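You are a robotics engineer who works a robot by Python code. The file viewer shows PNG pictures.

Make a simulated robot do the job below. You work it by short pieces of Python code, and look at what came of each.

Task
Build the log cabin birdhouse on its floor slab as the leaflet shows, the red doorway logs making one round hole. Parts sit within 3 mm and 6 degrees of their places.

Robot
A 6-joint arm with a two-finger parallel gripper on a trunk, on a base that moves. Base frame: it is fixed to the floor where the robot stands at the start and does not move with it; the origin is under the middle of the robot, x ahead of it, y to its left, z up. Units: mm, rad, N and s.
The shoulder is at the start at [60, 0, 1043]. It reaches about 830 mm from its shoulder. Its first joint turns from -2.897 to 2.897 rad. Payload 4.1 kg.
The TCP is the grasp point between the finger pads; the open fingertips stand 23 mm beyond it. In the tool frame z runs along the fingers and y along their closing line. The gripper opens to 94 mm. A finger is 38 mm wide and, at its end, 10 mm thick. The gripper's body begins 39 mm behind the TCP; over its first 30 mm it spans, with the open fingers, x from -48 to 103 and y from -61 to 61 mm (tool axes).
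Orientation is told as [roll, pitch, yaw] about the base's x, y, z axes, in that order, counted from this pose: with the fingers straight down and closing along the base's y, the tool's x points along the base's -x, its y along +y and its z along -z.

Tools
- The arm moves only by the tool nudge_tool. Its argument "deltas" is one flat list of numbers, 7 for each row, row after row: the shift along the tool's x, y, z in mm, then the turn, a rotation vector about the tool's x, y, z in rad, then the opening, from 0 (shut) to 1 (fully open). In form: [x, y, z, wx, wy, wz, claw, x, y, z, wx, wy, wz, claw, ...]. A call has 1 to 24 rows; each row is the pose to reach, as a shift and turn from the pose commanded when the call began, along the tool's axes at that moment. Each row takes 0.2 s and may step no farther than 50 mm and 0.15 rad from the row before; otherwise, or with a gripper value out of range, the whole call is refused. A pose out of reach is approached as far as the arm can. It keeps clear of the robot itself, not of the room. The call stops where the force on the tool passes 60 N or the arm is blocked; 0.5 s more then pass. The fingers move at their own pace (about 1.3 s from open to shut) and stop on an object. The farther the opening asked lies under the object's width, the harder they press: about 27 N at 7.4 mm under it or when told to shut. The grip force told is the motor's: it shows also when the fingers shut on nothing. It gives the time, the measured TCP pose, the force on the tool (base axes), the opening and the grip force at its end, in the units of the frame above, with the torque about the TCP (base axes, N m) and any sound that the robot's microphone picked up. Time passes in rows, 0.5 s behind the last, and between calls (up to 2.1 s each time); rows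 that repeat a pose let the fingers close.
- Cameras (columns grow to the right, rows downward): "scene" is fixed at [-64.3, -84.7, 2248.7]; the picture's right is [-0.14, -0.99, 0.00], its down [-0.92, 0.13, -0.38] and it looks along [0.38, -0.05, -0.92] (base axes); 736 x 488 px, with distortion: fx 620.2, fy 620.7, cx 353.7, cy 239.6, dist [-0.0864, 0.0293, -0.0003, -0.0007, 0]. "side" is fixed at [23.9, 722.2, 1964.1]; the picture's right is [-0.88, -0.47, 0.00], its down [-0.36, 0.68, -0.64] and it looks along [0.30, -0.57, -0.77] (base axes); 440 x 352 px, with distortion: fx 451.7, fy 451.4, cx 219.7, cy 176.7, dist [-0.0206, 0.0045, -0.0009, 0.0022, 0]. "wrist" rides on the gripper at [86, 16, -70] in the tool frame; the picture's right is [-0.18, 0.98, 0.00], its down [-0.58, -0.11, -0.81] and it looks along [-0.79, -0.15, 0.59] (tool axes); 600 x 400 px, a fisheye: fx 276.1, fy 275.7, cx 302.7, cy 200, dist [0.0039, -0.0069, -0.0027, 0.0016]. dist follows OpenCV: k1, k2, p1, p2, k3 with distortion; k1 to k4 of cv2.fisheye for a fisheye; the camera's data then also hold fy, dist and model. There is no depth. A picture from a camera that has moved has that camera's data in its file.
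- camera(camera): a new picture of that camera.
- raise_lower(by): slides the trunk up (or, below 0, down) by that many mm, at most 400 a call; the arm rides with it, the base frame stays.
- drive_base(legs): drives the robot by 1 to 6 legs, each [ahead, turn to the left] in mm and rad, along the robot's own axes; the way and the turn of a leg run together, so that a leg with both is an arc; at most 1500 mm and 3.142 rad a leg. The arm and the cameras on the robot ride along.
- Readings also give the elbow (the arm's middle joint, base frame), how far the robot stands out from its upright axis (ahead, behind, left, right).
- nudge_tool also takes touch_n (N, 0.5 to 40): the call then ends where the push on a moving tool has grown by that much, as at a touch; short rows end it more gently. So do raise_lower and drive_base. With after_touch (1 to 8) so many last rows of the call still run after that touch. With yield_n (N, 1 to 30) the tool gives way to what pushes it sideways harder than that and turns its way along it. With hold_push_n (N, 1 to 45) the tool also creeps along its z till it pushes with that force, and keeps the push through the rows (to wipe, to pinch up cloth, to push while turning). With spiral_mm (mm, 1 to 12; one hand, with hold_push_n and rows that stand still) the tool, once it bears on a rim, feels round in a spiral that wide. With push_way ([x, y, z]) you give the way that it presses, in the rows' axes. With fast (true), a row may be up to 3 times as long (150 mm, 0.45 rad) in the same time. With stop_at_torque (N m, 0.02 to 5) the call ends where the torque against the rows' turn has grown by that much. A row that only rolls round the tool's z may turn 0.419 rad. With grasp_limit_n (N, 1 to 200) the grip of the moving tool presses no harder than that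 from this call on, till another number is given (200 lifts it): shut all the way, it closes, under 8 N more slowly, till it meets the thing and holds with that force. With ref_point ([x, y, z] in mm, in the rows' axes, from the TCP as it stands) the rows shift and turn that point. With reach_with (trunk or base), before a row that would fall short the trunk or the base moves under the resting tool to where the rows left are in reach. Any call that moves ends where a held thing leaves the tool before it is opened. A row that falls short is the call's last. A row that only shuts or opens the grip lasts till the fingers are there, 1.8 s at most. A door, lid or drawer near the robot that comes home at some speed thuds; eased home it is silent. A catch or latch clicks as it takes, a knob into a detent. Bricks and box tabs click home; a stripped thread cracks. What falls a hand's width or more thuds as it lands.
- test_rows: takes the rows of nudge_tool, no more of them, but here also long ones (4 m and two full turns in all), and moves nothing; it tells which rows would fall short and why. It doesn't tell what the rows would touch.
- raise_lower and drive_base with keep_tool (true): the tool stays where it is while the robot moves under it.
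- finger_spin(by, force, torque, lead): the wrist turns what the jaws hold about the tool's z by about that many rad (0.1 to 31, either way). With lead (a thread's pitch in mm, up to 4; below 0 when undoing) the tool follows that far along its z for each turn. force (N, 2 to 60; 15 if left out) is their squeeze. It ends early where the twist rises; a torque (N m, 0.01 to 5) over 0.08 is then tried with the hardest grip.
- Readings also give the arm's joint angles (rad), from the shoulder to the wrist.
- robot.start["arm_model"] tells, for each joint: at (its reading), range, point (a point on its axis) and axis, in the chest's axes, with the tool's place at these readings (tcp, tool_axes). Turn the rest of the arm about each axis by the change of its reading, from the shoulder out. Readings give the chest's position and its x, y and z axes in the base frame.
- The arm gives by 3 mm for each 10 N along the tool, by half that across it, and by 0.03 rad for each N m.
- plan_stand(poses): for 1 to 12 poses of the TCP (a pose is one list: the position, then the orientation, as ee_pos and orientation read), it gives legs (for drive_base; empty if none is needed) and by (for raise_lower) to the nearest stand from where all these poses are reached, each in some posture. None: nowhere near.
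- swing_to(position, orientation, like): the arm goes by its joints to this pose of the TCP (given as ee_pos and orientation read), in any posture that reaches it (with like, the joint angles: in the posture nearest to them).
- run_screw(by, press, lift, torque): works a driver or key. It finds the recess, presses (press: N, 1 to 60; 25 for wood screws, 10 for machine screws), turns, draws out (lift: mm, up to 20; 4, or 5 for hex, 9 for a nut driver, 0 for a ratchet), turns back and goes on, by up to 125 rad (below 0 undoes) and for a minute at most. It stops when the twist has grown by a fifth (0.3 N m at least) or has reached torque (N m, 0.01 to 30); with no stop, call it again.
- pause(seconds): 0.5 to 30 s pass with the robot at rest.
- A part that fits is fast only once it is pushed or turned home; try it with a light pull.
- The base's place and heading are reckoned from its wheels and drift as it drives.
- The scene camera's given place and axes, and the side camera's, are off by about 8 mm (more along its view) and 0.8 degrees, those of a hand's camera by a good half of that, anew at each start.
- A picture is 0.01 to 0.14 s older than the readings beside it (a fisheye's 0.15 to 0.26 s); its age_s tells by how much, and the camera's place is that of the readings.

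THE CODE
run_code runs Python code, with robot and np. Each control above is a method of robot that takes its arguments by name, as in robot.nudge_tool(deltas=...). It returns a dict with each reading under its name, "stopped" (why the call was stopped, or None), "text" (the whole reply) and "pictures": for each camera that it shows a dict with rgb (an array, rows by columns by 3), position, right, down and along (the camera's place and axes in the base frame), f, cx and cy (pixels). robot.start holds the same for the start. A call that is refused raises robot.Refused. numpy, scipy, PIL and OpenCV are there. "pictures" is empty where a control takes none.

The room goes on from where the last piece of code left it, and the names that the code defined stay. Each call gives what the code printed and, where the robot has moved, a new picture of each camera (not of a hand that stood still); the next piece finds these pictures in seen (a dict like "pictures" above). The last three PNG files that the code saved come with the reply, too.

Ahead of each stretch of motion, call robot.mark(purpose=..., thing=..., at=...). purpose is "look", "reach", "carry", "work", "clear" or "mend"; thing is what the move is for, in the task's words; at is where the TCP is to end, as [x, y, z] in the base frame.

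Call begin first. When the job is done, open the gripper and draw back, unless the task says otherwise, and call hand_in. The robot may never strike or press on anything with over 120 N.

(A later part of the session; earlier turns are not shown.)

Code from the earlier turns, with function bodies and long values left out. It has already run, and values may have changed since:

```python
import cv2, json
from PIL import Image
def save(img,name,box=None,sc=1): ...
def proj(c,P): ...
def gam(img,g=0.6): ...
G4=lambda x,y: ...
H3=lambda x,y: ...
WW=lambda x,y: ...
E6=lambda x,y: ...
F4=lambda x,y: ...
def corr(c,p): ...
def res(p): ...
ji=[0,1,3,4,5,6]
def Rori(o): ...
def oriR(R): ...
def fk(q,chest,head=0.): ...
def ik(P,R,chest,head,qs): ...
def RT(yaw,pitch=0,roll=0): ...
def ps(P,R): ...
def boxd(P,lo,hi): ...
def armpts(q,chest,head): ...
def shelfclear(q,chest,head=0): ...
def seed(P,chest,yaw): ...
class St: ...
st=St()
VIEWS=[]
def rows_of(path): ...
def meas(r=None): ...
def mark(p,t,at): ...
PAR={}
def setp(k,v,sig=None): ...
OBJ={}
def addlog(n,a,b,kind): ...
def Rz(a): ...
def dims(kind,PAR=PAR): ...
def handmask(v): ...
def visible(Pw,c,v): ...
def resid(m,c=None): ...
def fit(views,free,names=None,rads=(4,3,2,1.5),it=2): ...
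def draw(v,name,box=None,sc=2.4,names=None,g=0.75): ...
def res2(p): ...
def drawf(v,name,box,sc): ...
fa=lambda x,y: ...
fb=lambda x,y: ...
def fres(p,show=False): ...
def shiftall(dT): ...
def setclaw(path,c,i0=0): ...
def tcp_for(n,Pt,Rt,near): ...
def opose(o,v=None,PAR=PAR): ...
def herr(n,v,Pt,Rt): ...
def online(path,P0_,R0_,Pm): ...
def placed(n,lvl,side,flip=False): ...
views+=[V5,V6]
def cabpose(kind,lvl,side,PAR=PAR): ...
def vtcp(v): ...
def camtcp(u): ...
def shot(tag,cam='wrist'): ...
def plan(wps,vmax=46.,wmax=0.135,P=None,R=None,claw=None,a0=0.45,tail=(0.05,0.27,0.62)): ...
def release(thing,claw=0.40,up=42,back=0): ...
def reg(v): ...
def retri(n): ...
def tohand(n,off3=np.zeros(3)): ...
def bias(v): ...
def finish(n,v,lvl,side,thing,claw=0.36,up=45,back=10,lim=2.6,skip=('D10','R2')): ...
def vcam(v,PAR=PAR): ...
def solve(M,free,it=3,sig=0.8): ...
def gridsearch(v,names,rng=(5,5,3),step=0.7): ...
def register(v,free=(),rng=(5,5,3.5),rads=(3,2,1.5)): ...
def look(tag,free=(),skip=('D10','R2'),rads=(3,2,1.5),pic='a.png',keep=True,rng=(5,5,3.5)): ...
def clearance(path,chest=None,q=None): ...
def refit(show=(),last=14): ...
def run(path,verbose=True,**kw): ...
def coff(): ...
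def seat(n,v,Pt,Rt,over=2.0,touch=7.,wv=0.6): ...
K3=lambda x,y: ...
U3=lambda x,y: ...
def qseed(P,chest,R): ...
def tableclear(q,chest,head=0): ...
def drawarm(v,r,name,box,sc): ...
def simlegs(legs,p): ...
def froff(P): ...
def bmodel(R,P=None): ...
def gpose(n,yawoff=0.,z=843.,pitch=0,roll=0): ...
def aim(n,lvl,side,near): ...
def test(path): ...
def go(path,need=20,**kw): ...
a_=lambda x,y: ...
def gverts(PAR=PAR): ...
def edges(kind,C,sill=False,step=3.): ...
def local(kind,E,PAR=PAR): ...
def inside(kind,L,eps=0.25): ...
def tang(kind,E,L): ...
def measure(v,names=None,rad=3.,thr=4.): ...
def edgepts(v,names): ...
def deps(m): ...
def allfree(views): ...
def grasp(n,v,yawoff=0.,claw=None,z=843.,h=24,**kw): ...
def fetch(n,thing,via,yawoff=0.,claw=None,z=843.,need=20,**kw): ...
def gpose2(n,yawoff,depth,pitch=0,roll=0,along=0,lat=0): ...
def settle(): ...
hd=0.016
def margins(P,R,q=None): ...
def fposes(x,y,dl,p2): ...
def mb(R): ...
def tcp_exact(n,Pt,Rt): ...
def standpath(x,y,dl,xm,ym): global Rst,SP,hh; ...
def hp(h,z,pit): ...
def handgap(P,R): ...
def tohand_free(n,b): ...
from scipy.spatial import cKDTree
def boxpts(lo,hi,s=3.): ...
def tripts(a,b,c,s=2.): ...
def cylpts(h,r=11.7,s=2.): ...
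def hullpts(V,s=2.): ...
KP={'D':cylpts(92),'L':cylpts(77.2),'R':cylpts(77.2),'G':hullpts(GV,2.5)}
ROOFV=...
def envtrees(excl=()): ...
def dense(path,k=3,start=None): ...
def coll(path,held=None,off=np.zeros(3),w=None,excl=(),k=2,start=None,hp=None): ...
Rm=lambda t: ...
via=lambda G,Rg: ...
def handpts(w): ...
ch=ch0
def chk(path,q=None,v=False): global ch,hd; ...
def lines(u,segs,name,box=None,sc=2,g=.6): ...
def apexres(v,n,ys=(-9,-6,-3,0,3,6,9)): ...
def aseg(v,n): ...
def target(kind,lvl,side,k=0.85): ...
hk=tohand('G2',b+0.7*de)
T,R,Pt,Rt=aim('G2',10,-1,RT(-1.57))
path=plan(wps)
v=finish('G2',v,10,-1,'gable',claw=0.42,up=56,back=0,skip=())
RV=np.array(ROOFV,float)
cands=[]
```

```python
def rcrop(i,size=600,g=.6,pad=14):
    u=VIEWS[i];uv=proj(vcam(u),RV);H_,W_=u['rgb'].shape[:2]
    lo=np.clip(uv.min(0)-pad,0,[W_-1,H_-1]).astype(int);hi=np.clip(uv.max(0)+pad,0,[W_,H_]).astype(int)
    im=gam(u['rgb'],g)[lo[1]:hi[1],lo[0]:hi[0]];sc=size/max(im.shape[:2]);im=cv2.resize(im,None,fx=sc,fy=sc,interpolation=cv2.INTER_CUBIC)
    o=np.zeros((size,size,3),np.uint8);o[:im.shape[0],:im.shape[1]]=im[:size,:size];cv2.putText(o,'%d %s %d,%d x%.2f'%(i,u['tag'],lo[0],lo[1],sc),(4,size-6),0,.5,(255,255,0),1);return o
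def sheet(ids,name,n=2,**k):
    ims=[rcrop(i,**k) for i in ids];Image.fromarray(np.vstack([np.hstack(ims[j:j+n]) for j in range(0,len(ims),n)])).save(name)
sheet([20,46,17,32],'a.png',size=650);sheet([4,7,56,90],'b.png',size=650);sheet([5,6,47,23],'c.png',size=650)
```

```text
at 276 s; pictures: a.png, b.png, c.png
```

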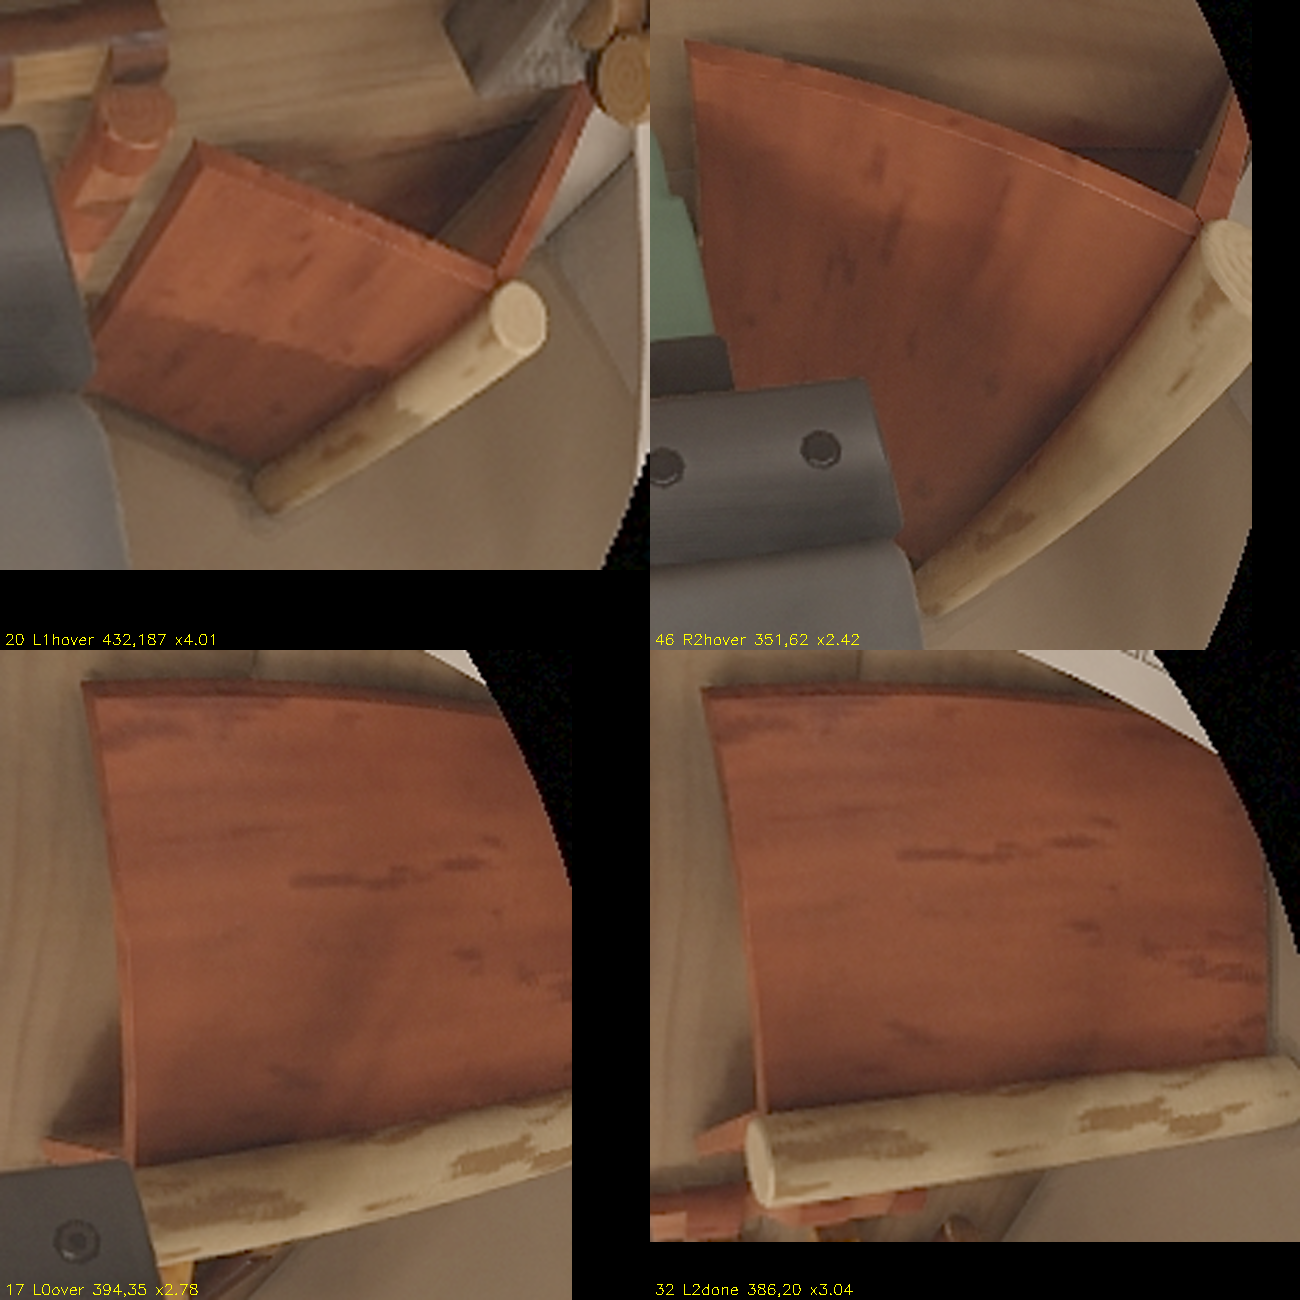

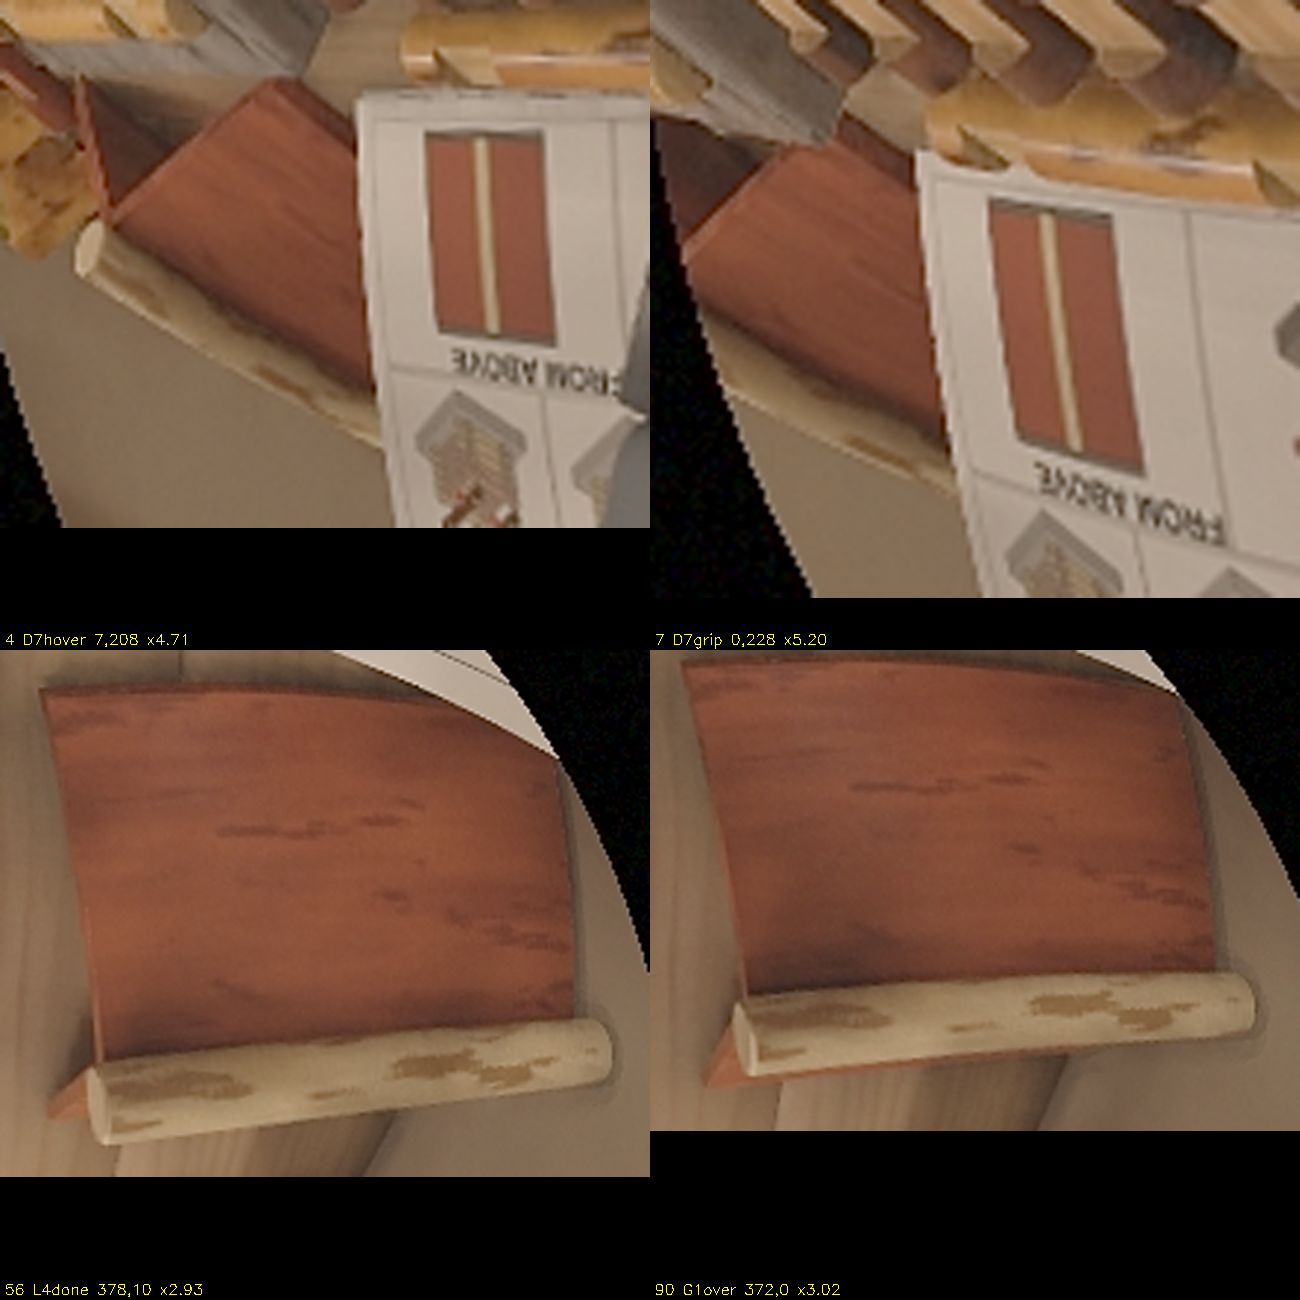

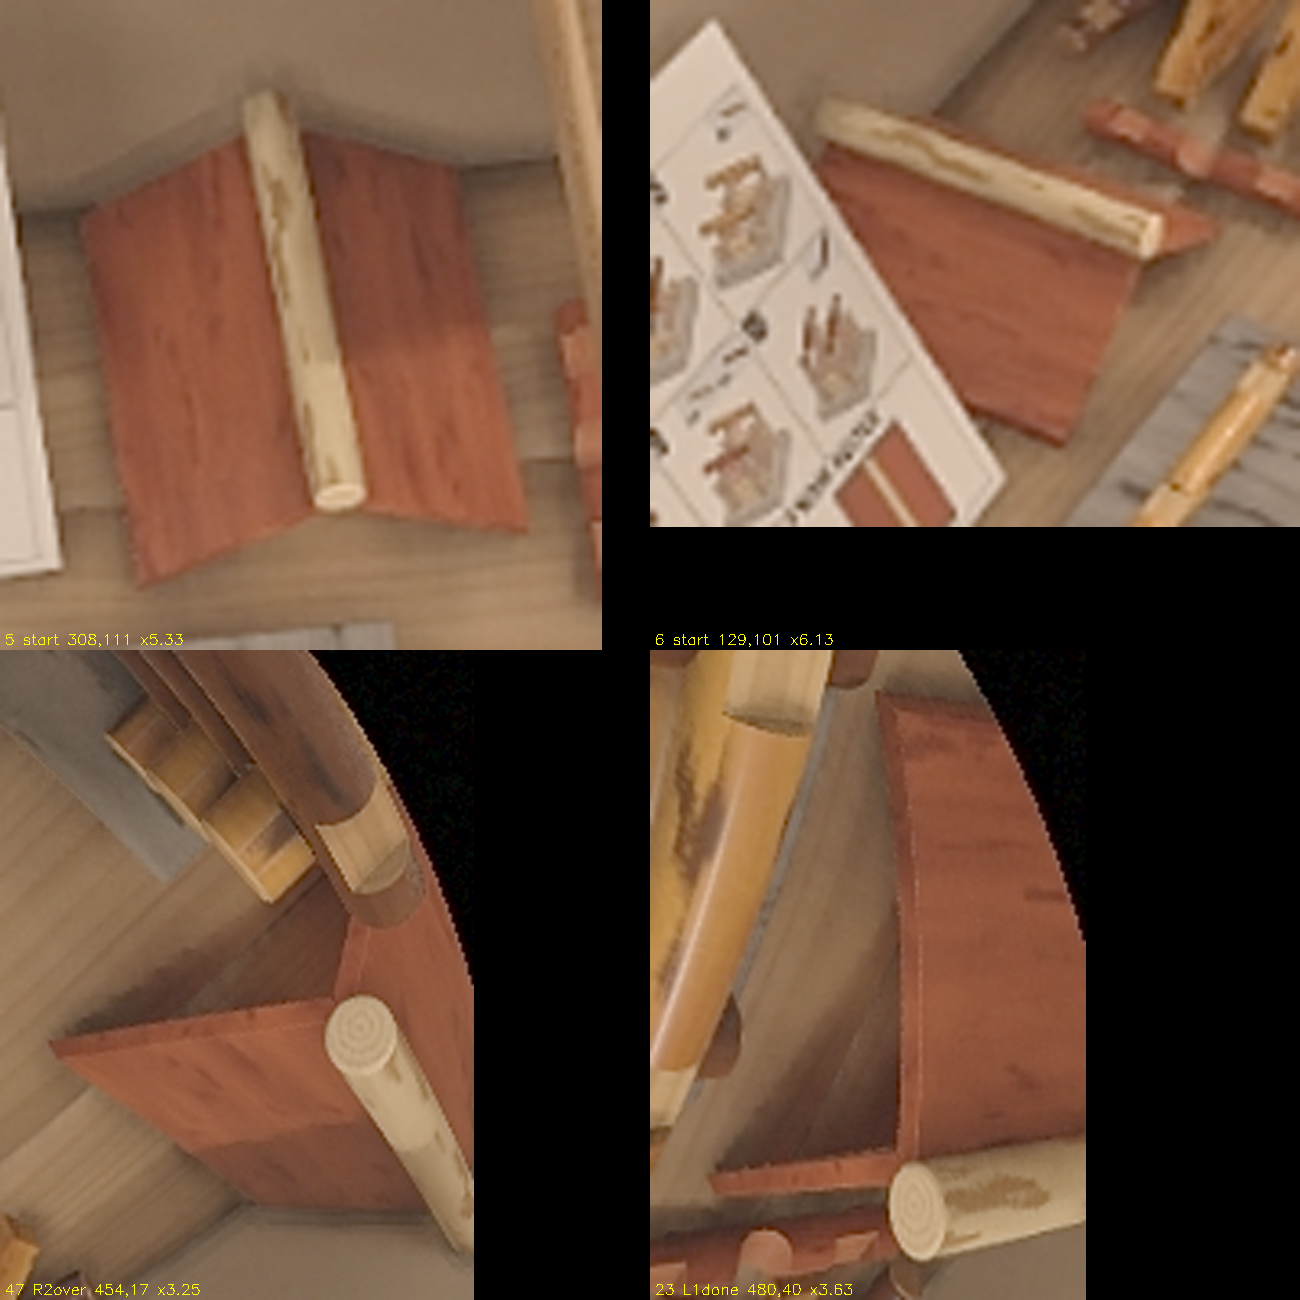

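```python
setp('rshape',[11.5,106,102,17,0.612,116,6,0,0],[2,4,4,4,.04,8,2,3,2])
def rverts(PAR=PAR):
    r,hl,pl,a,th,s,t,e,dx=PAR['rshape'];V=[]
    for sy in(-1,1):
        d=np.array([sy*np.cos(th),-np.sin(th)]);n=np.array([sy*np.sin(th),np.cos(th)]);A=np.array([0,-a])
        for sx in(-1,1):
            for p in(A+4*d,A+s*d,A+(s+e)*d+t*n,A+t*n+6*d):V.append([sx*pl,*p])
    return np.array(V)
RE=[(8*i+4*j+a_,8*i+4*j+b_) for i in(0,1) for j in(0,1) for a_,b_ in((0,1),(1,2),(2,3))]+[(8*i+k,8*i+4+k) for i in(0,1) for k in(1,2)]
def redges(step,C):
    r,hl,pl,a,th,s,t,e,dx=PAR['rshape'];V=rverts();E=[]
    for i,j in RE:
        L=np.linalg.norm(V[i]-V[j]);n=max(1,int((L-2)/step))
        for u in (np.arange(n)+.5)/n:E.append([i,j,(1+u*(L-2))/L,0,0,0,0])
    ph=np.arctan2(C[1],C[2]);dl=np.arccos(min(.999,r/np.hypot(C[1],C[2])))
    for an in(ph-dl,ph+dl):
        for x in np.arange(-hl+3,hl-2,step):E.append([0,0,x/100,1,an,0,0])
    for sg in(-1,1):
        for an in np.arange(-np.pi,np.pi,step/r*.7):E.append([0,0,an,2,sg,0,0])
    return np.array(E)
def rlocal(E,PAR=PAR):
    r,hl,pl,a,th,s,t,e,dx=PAR['rshape'];V=rverts(PAR)
    L=V[E[:,0].astype(int)]*(1-E[:,2:3])+V[E[:,1].astype(int)]*E[:,2:3]
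    m=E[:,3]==1;L[m]=np.c_[E[m,2]*100,r*np.sin(E[m,4]),r*np.cos(E[m,4])]
    m=E[:,3]==2;L[m]=np.c_[E[m,4]*hl+dx,r*np.sin(E[m,2]),r*np.cos(E[m,2])]
    return L
def rinside(L,eps=.25):
    r,hl,pl,a,th,s,t,e,dx=PAR['rshape'];y=abs(L[...,1]);z=L[...,2]+a
    u=y*np.cos(th)-z*np.sin(th);w=y*np.sin(th)+z*np.cos(th)
    return ((abs(L[...,0]-dx)<hl-.1)&(np.hypot(L[...,1],L[...,2])<r-eps))|((abs(L[...,0])<pl-.1)&(w>.1)&(w<t-.1)&(u<s+e*w/t-.1)&(u>-1))
edgesG=edges
def edges(kind,C,sill=False,step=3.):
    return redges(step,C) if kind=='F' else edgesG(kind,C,sill,step)
def visible(Pw,c,v):
    D=c['position']-Pw;D/=np.linalg.norm(D,axis=1)[:,None];ok=np.ones(len(Pw),bool)
    t=np.r_[np.arange(0.7,30,1.0),np.arange(30,260,2.5)]
    Q=Pw[:,None]+D[:,None]*t[None,:,None];near=t[None,:]<np.linalg.norm(c['position']-Pw,axis=1)[:,None]
    for n,o in v['objs'].items():
        P,R=opose(o,v)
        if np.min(np.linalg.norm(Q[:,::8]-P,axis=2))>(175 if o['kind']=='F' else 115): continue
        ok&=~(inside(o['kind'],(Q-P)@R)&near).any(1)
    s=PAR['slab'];L=(Q-s[:3])@Rz(s[3]);ok&=~((abs(L[...,0])<109)&(abs(L[...,1])<94)&(L[...,2]<-0.3)).any(1)
    return ok
setp('F',[669,-197,900,0,0,.028],[6,6,4,.002,.002,.03])
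OBJ['F']=dict(kind='F',mode='free',par='F',R=np.eye(3))
rv=[VIEWS[i] for i in(20,46,17,19,30,32,35,47,48,50,54,56,66,68,90,92,23,5)]
for u in rv: u['objs']['F']=OBJ['F']
def rsheet(us,name,n=2,size=650,names=('F',)):
    ims=[]
    for u in us:
        P,R=opose(u['objs']['F'],u);uv=proj(vcam(u),P+np.r_[rverts(),[[108,0,12],[-108,0,12]]]@R.T);H_,W_=u['rgb'].shape[:2]
        lo=np.clip(uv.min(0)-12,0,[W_-1,H_-1]).astype(int);hi=np.clip(uv.max(0)+12,0,[W_,H_]).astype(int)
        draw(u,name,(*lo,*hi),size/max(hi-lo),names=names,g=.6);im=np.array(Image.open(name));o=np.zeros((size,size,3),np.uint8);o[:im.shape[0],:im.shape[1]]=im[:size,:size];ims.append(o)
    Image.fromarray(np.vstack([np.hstack(ims[j:j+n]) for j in range(0,len(ims),n)])).save(name)
sd,med,n,M=fit(rv,['F','rshape'],names=['F'],rads=(5,4,3,2,2,1.5));print(PAR['F'],PAR['rshape'],sd,med,n)
rsheet([VIEWS[i] for i in(20,46,56,47)],'a.png')
```

```text
[ 667.739 -195.205  900.314    0.001   -0.001    0.03 ] [ 11.787 104.074 104.062  17.985   0.611 115.004   7.58   -2.286  -4.31 ] {'F': array([0.131, 0.044, 0.039, 0.001, 0.   , 0.   ]), 'rshape': array([0.02 , 0.122, 0.117, 0.096, 0.001, 0.12 , 0.074, 0.139, 0.161])} 0.3498046450843447 6307
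at 276 s; pictures: a.png
```

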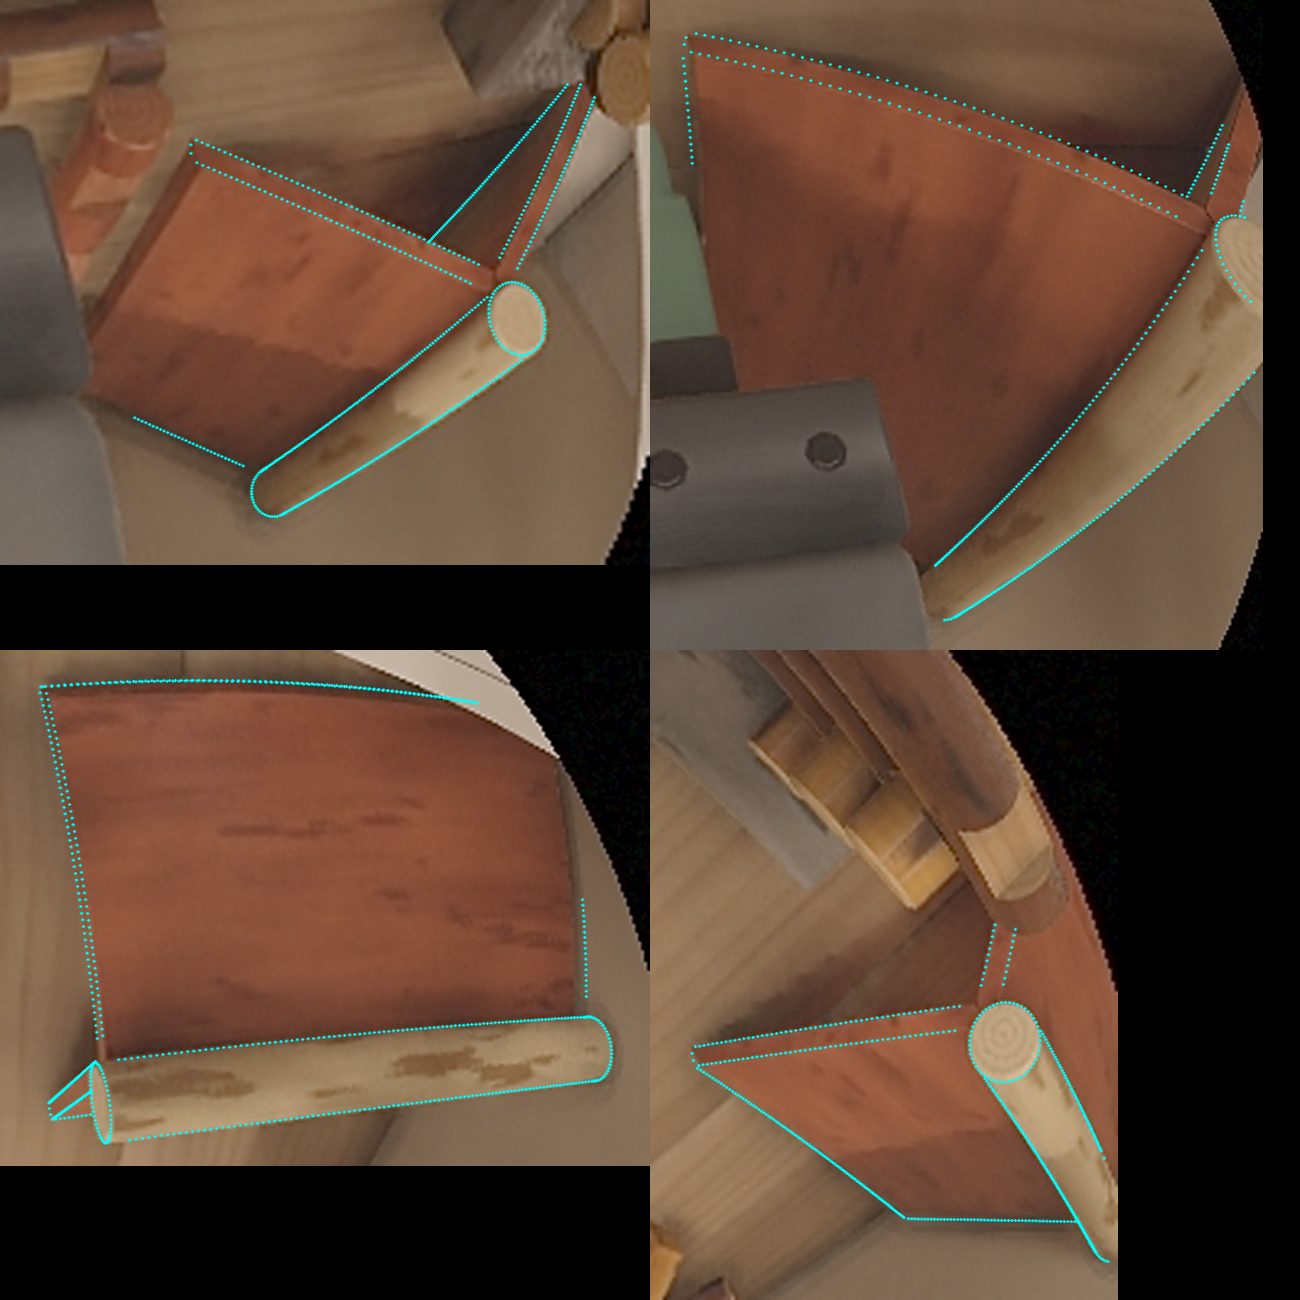

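```python
setp('rshape',[11.75,104.1,100,17.5,0.611,114,6,0,0],[1,3,3,3,.02,5,1.5,.02,.02])
setp('F',[663.5,-195.3,900.3,0,0,.03],[4,4,4,.002,.002,.03])
sd,med,n,M=fit(rv,['F','rshape'],names=['F'],rads=(2,1.5,1.25))
print(PAR['F'],PAR['rshape'],med,n)
sd,med,n,M=fit(rv,['F','rshape']+[u['par'] for u in rv if u.get('par')],rads=(1.5,1.25));print(PAR['F'],PAR['rshape'],sd['F'],sd['rshape'],med,n)
r_,hl_,pl_,a_,th_,s_,t_,_,_=PAR['rshape'];print('eave z',PAR['F'][2]-a_-s_*np.sin(th_),'zt',PAR['zt'],'half width',s_*np.cos(th_)+t_*np.sin(th_),'gable slope',np.arctan((PAR['gshape'][3]-PAR['gshape'][2])/PAR['gshape'][1]))
rsheet([VIEWS[i] for i in(20,46,56,47)],'a.png');rsheet([VIEWS[i] for i in(5,23,90,92)],'b.png')
```

```text
[ 663.572 -195.362  900.278    0.001   -0.001    0.029] [ 11.795 104.278 100.003  17.933   0.612 113.012   7.563  -0.     -0.003] 0.3165306151680962 5845
[ 663.374 -195.097  900.698   -0.      -0.       0.028] [ 11.784 104.181  99.847  17.884   0.613 112.608   7.524  -0.001  -0.005] [0.143 0.087 0.089 0.001 0.001 0.001] [0.02  0.128 0.118 0.091 0.001 0.127 0.069 0.02  0.02 ] 0.2612061026635583 18636
eave z 818.0116871917645 zt [816.462] half width 96.42320264668558 gable slope 0.6125143432174358
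at 276 s; pictures: a.png, b.png
```

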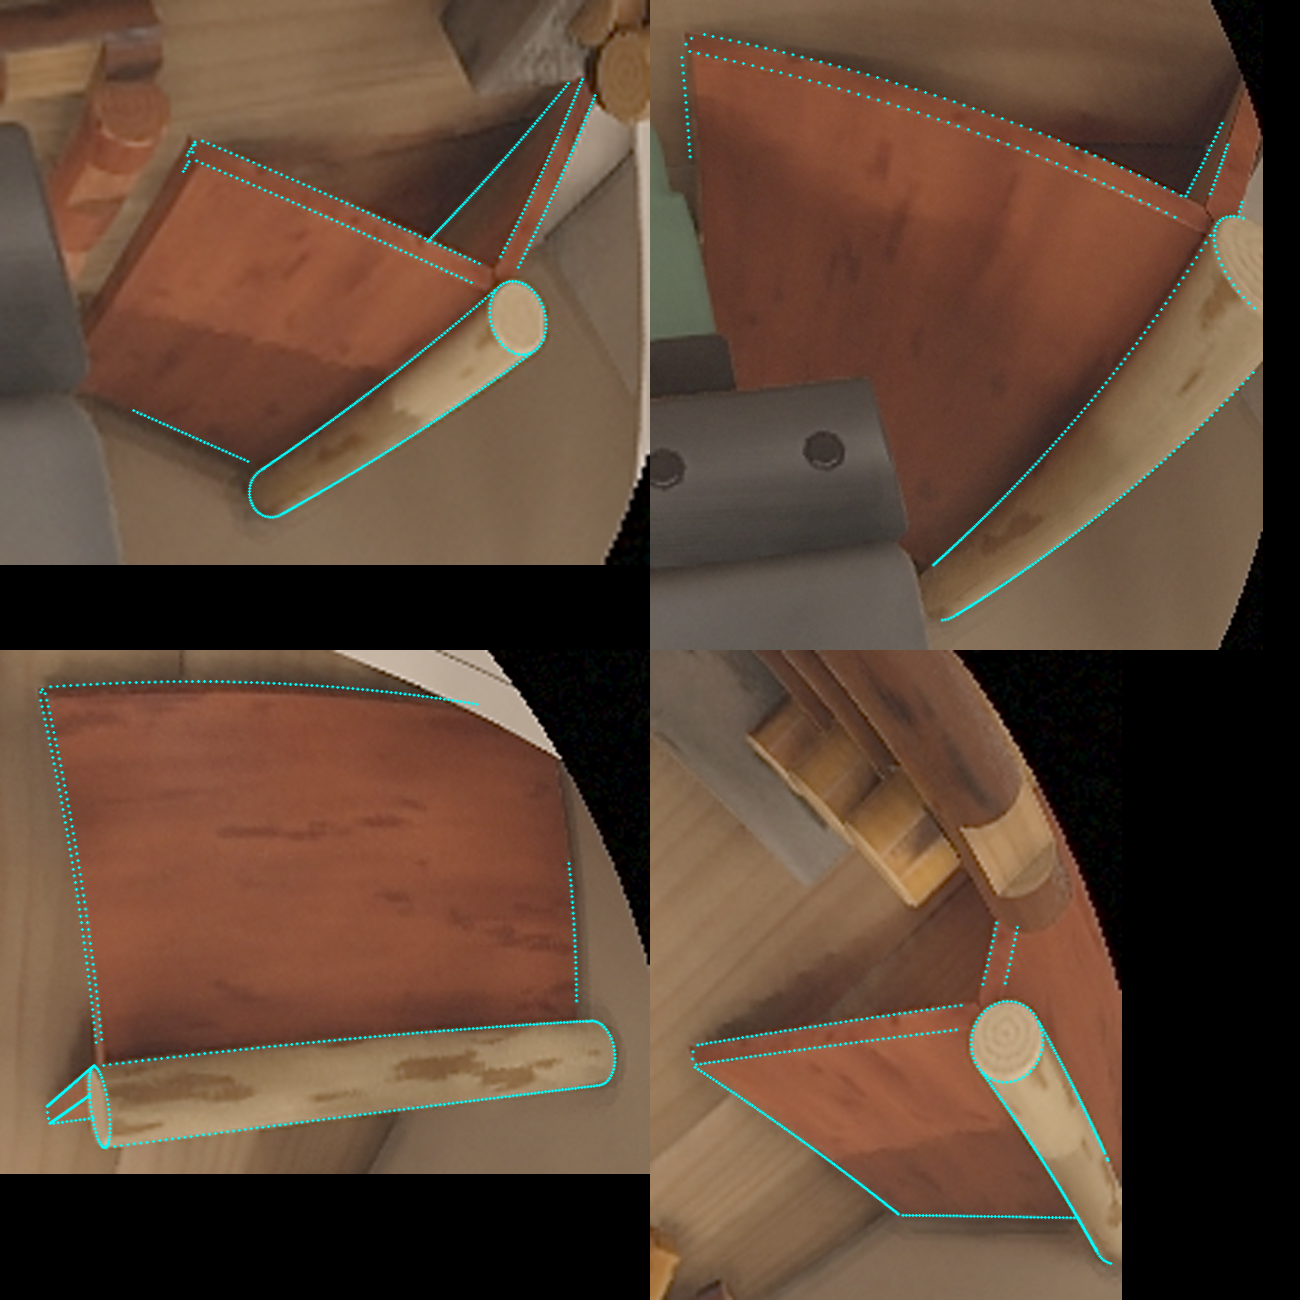

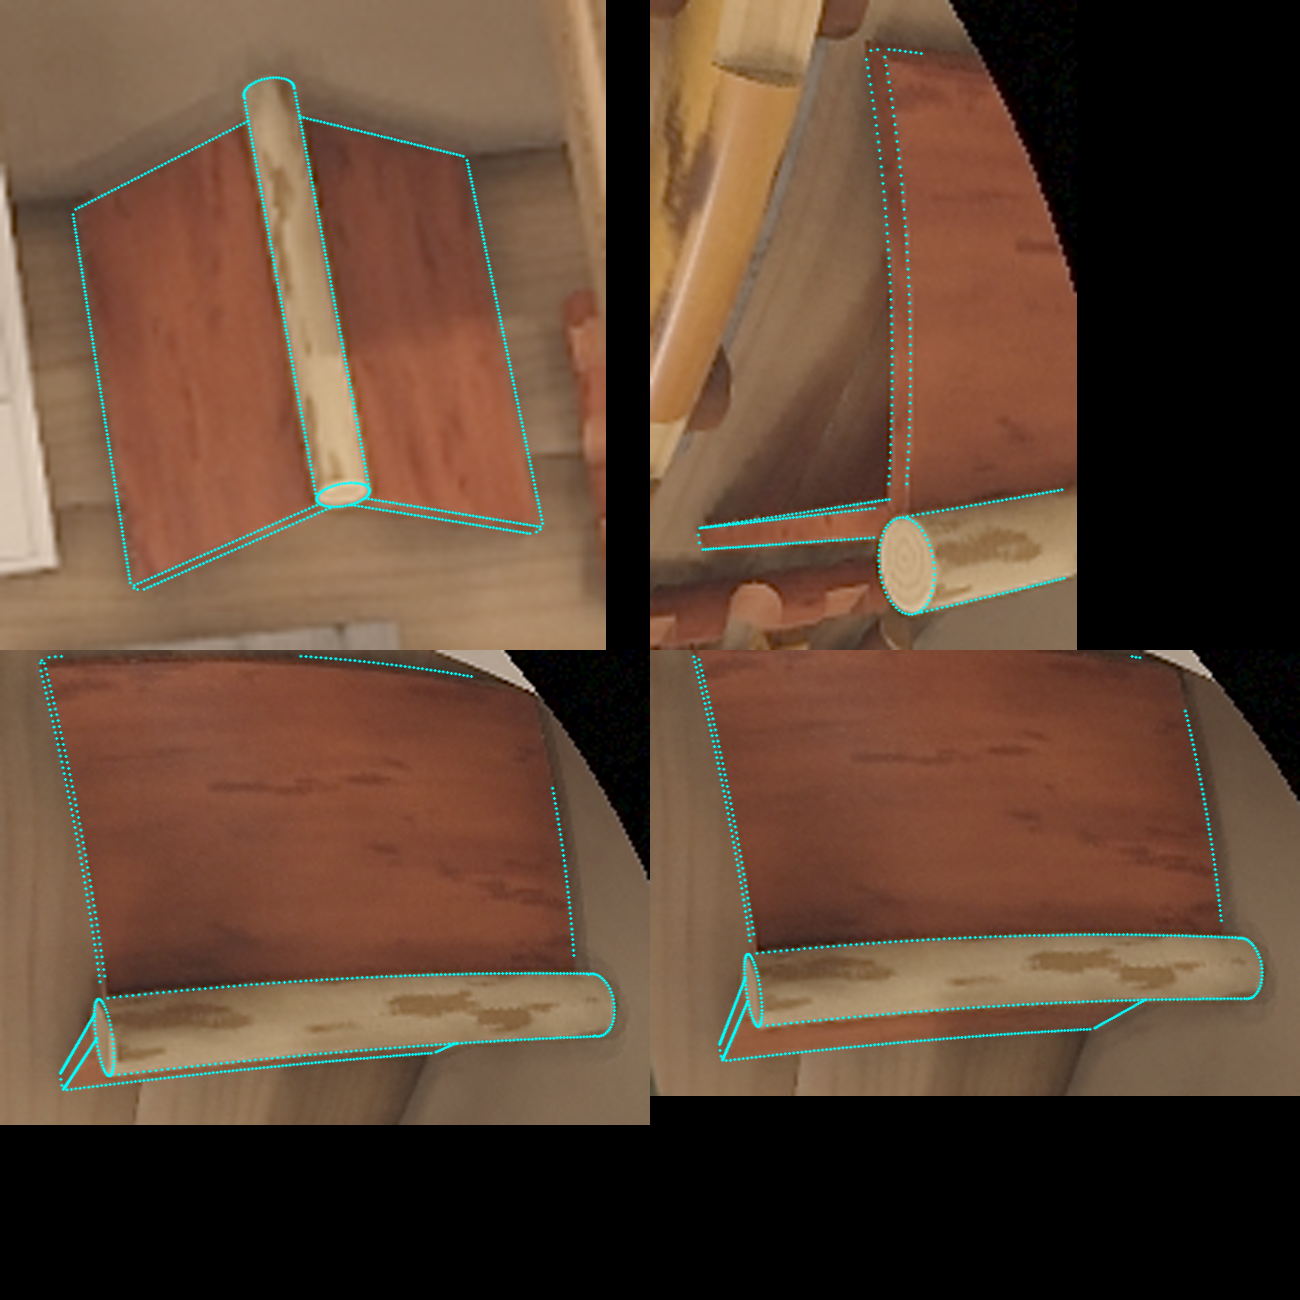

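```python
setp('rshape',[11.78,104.2,100,17.9,0.6125,115.3,7.5,-5.3,0],[.5,2,2,1,.004,3,.7,2,.02])
sd,med,n,M=fit(rv,['F','rshape'],names=['F'],rads=(1.5,1.25,1.25));print(PAR['F'],PAR['rshape'],med,n)
r_,hl_,pl_,a_,th_,s_,t_,_,_=PAR['rshape'];print('eave z',PAR['F'][2]-a_-s_*np.sin(th_))
def rect(u,o,ex,ey,W,H,s):
    X,Y=np.meshgrid(np.arange(int(W*s))/s,np.arange(int(H*s))/s);P=o+X[...,None]*ex+Y[...,None]*ey
    uv=proj(vcam(u),P.reshape(-1,3)).reshape(*X.shape,2).astype(np.float32);return cv2.remap(gam(u['rgb'],.8),uv[...,0],uv[...,1],cv2.INTER_CUBIC)
ey=-np.array([np.cos(np.radians(30)),0,np.sin(np.radians(30))]);ex=np.array([0,-1.,0])
o=np.array([575,30,820.])-ey*110
ims=[rect(VIEWS[i],o,ex,ey,110,115,5.5) for i in(80,57,39,27)]
Image.fromarray(np.vstack([np.hstack(ims[:2]),np.hstack(ims[2:])])).save('a.png')
```

```text
[ 663.445 -195.145  900.666   -0.002   -0.       0.028] [ 11.794 104.187  99.917  17.942   0.612 115.208   7.568  -5.722  -0.004] 0.23809022240286032 6700
eave z 816.5317857971551
at 276 s; pictures: a.png
```

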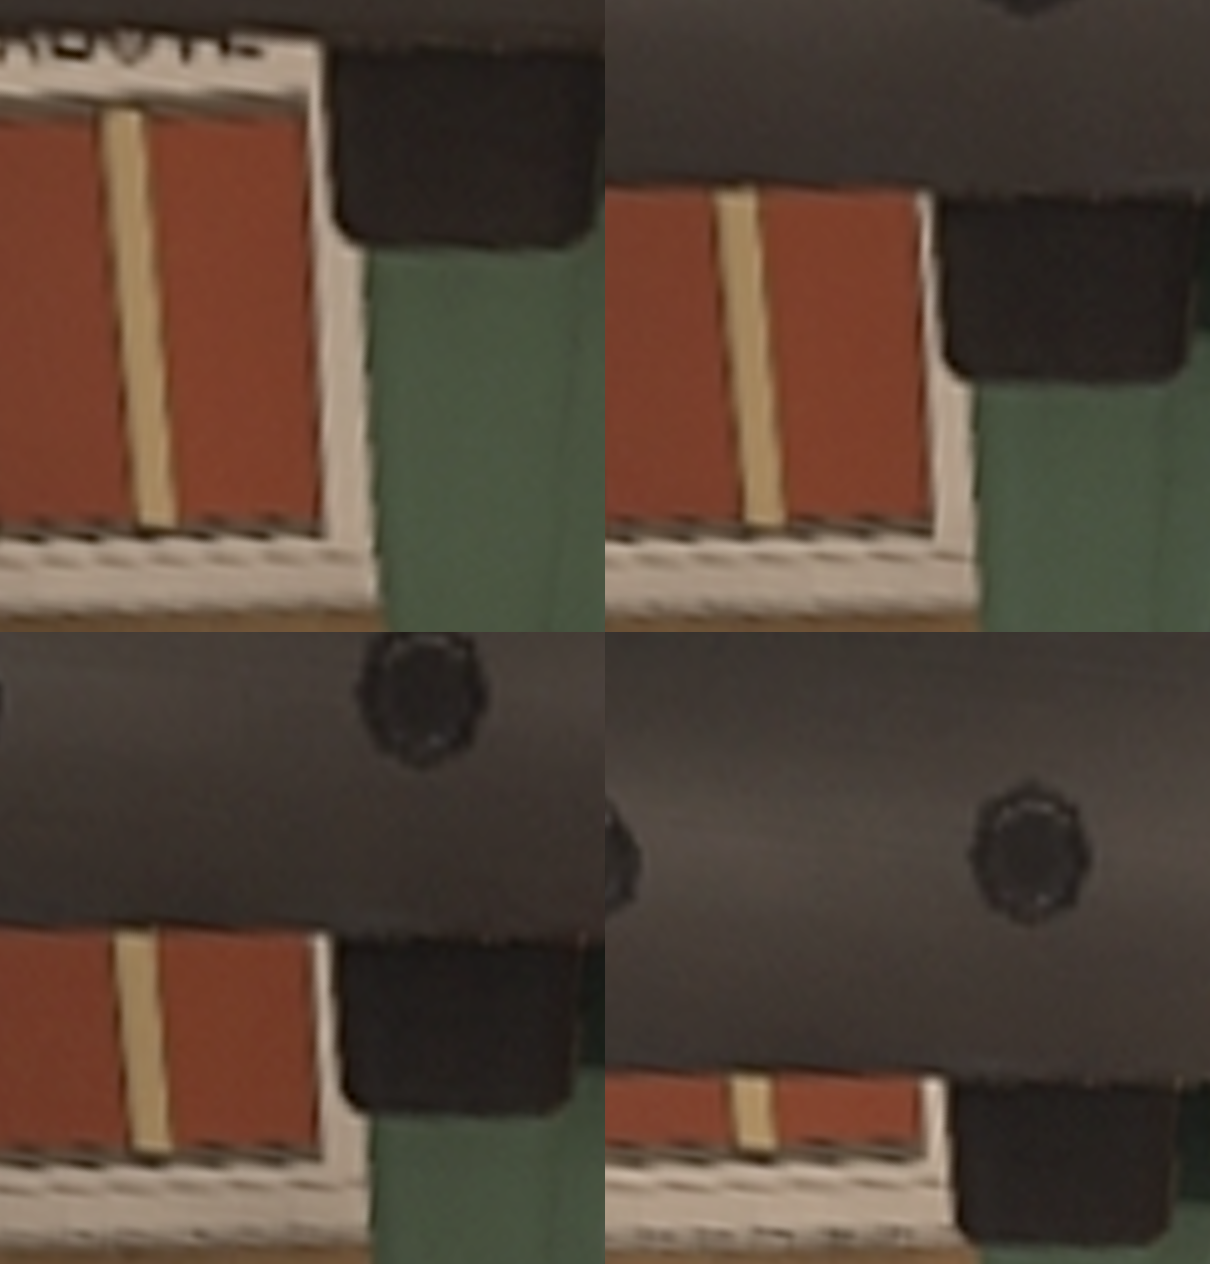

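```python
def roofpts(s=3.):
    V=rverts();o=[cylpts(PAR['rshape'][1],PAR['rshape'][0],s)]
    for i in(0,1):o.append(hullpts(V[8*i:8*i+8],s+1))
    return np.concatenate(o)
KP['F']=roofpts()
LEAF=hullpts([[x+dx,y,z] for x,z in((570,817),(778,940)) for dx in(0,12) for y in(-66,355)],6)
envtrees0=envtrees
def envtrees(excl=()):
    E=envtrees0(excl);E['leaf']=cKDTree(LEAF);return E
def armcab(path,q=None):
    E=envtrees(('F',));q=np.array(st.r['joint angles'])[ji] if q is None else q;o=[]
    for P,R,c in path:
        q,e=ik(P,R,ch,hd,q);A,rr=armpts(q,ch,hd);d,n=min(((t.query(A)[0]-rr).min(),n) for n,t in E.items());o.append('%s:%d'%(n,d))
    return ' '.join(o)
def fpose(depth):
    P,R=opose(OBJ['F']);return P+[0,0,depth],RT(PAR['F'][5]-PAR['fr'][5])
G,Rg=fpose(12);b=bmodel(Rg,G);print(G,b);G=G-b;H=G+[-6,0,30]
wps=[([392,-152,1062],RT(-1.15),.48),([500,-188,1045],RT(-.4),None),([620,-193,975],Rg,None),(H,Rg,None)]
path=plan(wps);print(len(path),test(path));qH=chk(path);print(coll(path,off=b));print(armcab(path+[(G,Rg,0)]))
def boost(i,P,w,sc):
    u=VIEWS[i];c=proj(vcam(u),np.array([P],float))[0].astype(int);im=u['rgb'][max(c[1]-w,0):c[1]+w,max(c[0]-w,0):c[0]+w].astype(np.float32)
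    im=np.clip((im/110)**.6*255,0,255).astype(np.uint8);im=cv2.resize(im,None,fx=sc,fy=sc,interpolation=cv2.INTER_CUBIC);o=np.zeros((500,500,3),np.uint8);o[:im.shape[0],:im.shape[1]]=im[:500,:500];return o
Image.fromarray(np.vstack([np.hstack([boost(20,[563,-198,855],50,5),boost(46,[563,-205,865],50,5),boost(47,[563,-198,855],50,5)]),np.hstack([boost(4,[563,-198,855],25,10),boost(7,[563,-198,855],25,10),boost(23,[563,-198,855],50,5)])])).save('a.png')
```

```text
[ 663.445 -195.145  912.666] [-5.992 -0.797 -0.474]
16 every row is in reach
     x   356   366   379   393   409   425   444   464   487   515   553   591   629   652   662   663
     y  -126  -135  -144  -153  -161  -169  -176  -182  -187  -189  -191  -192  -193  -194  -194  -194
     z  1055  1059  1061  1062  1061  1059  1057  1053  1048  1040  1019   994   969   952   945   943
     e     0     0     0     0     0     0     0     0     0     0     0     0     0     0     0     0
    jl    24    24    24    25    26    27    28    30    31    33    37    42    44    45    46    46
   elb    19    23    30    40    51    64    80    98   119   145   180   216   253   275   285   287
 shelf   142   129   114    99    85    71    59    51    44    40    37    34    33    36    38    38
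   tab    70    70    70    70    70    70    70    70    70    70    69    66    61    57    56    55
G2:13 G2:14 G2:13 G2:13 G2:16 G2:21 G2:25 G2:29 G2:32 G2:37 G1:39 G1:35 G1:31 G1:27 G1:23 G1:21 G1:19 G1:19 G1:16 G1:19 G1:29 - - G1:37 G1:33 F:37 F:30 F:24 F:21 F:18 F:18 F:18
G2:57 G2:62 G2:68 G2:74 G2:81 G1:79 G1:75 G1:72 G1:70 G1:68 G1:69 D10:61 D10:38 D10:23 D10:16 D10:15 D10:11
at 276 s; pictures: scene, wrist, side, a.png
```

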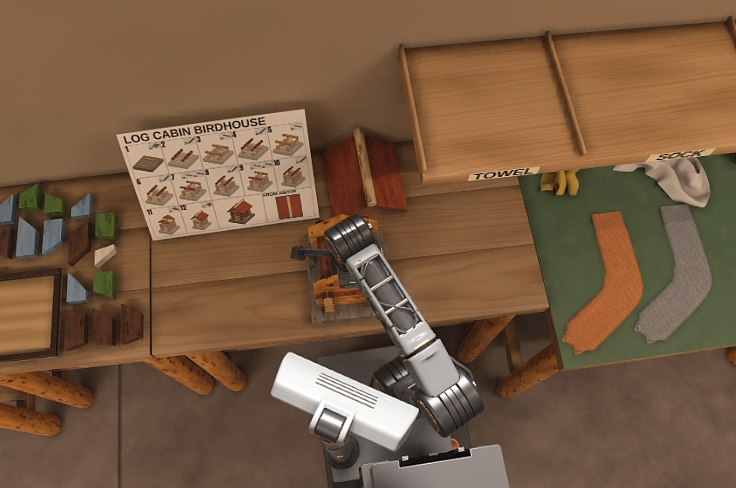

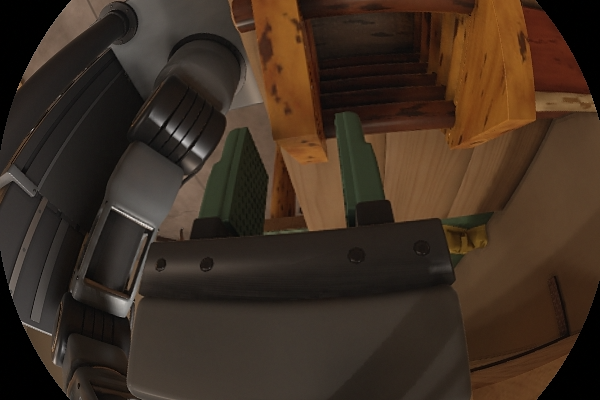

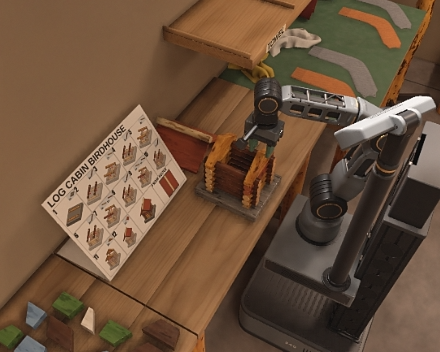

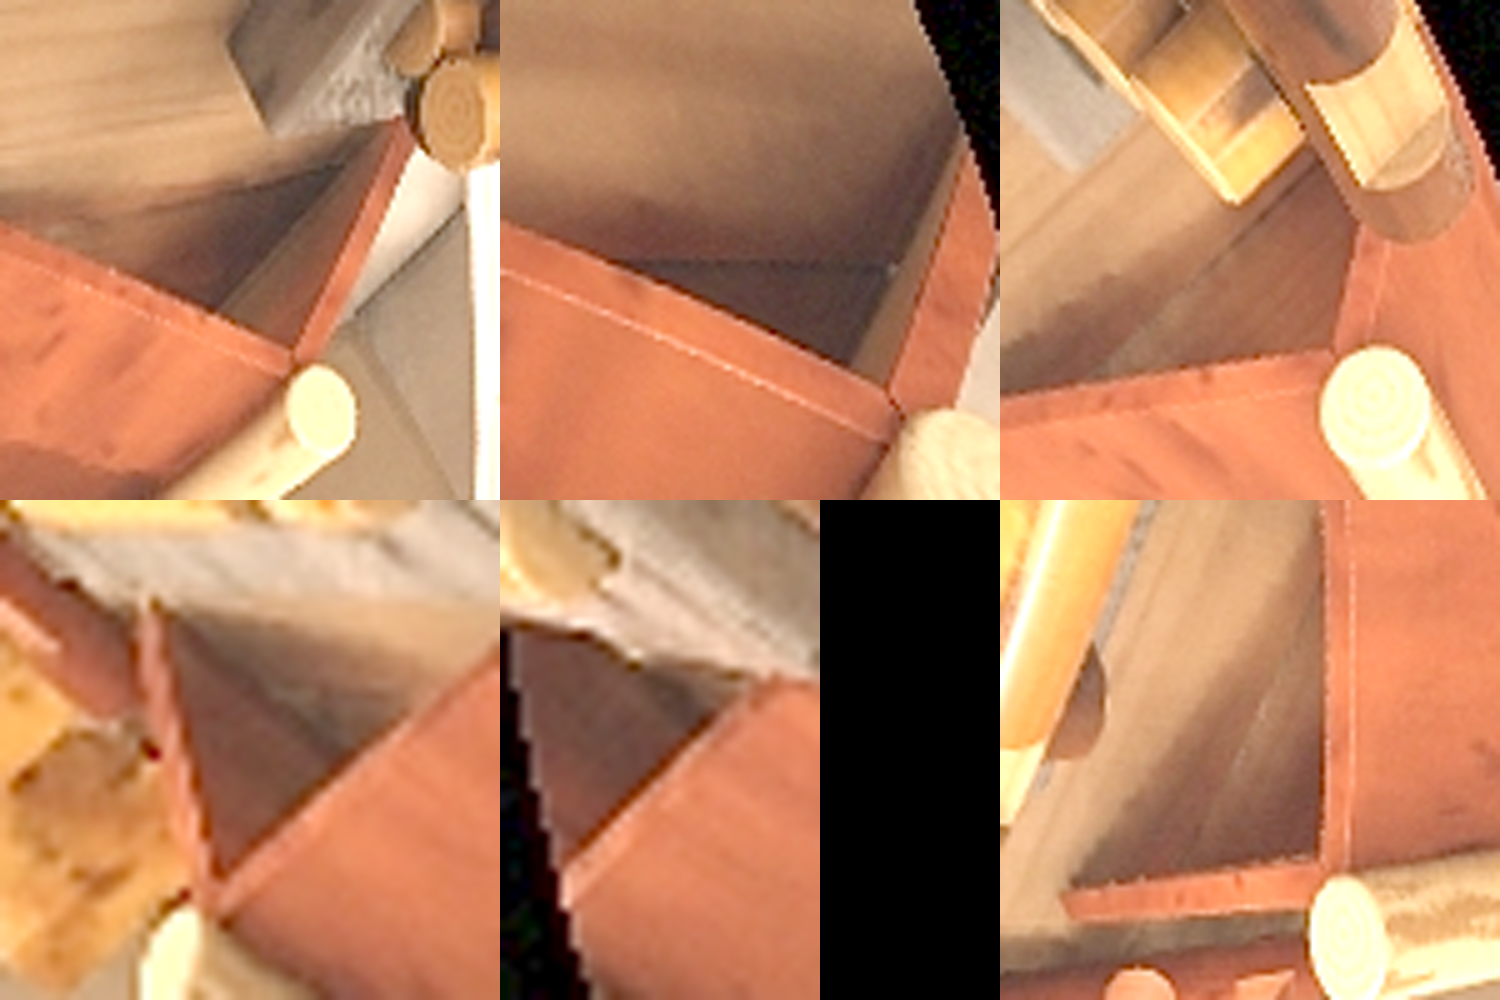

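```python
def fshot(tag,cam):
    u=shot(tag,cam);u['objs']=dict(OBJ);u['skip']=();return u
sA=[fshot('gables','side'),fshot('gables','scene')]
mark('reach','roof',G)
r=go(path);settle()
v=look('Fhover',[],skip=())
print(bias(v),bmodel(st.R))
sB=[fshot('Fhover','side'),fshot('Fhover','scene')]
save(gam(sB[0]['rgb'])[70:250,150:350],'b.png',sc=5)
```

```text
n 16 t 279.5 stop None pos [ 664.2 -195.2  944.4] err [ 0.8 -0.9  1.3] [-0.4  -0.18 -0.33] F [-0.6, -0.1, 0.5] w 45.2 0.0 chest 833.2 []
Fhover med 0.22 n 290 score 0.57/0.20 vis-cmd [-4.  -2.1 -0.6] rot [-0.23 -0.21  0.12] {}
[-4.014 -2.13  -0.647] [-5.551 -0.999 -0.436]
at 280 s; pictures: scene, wrist, side, a.png, b.png
```

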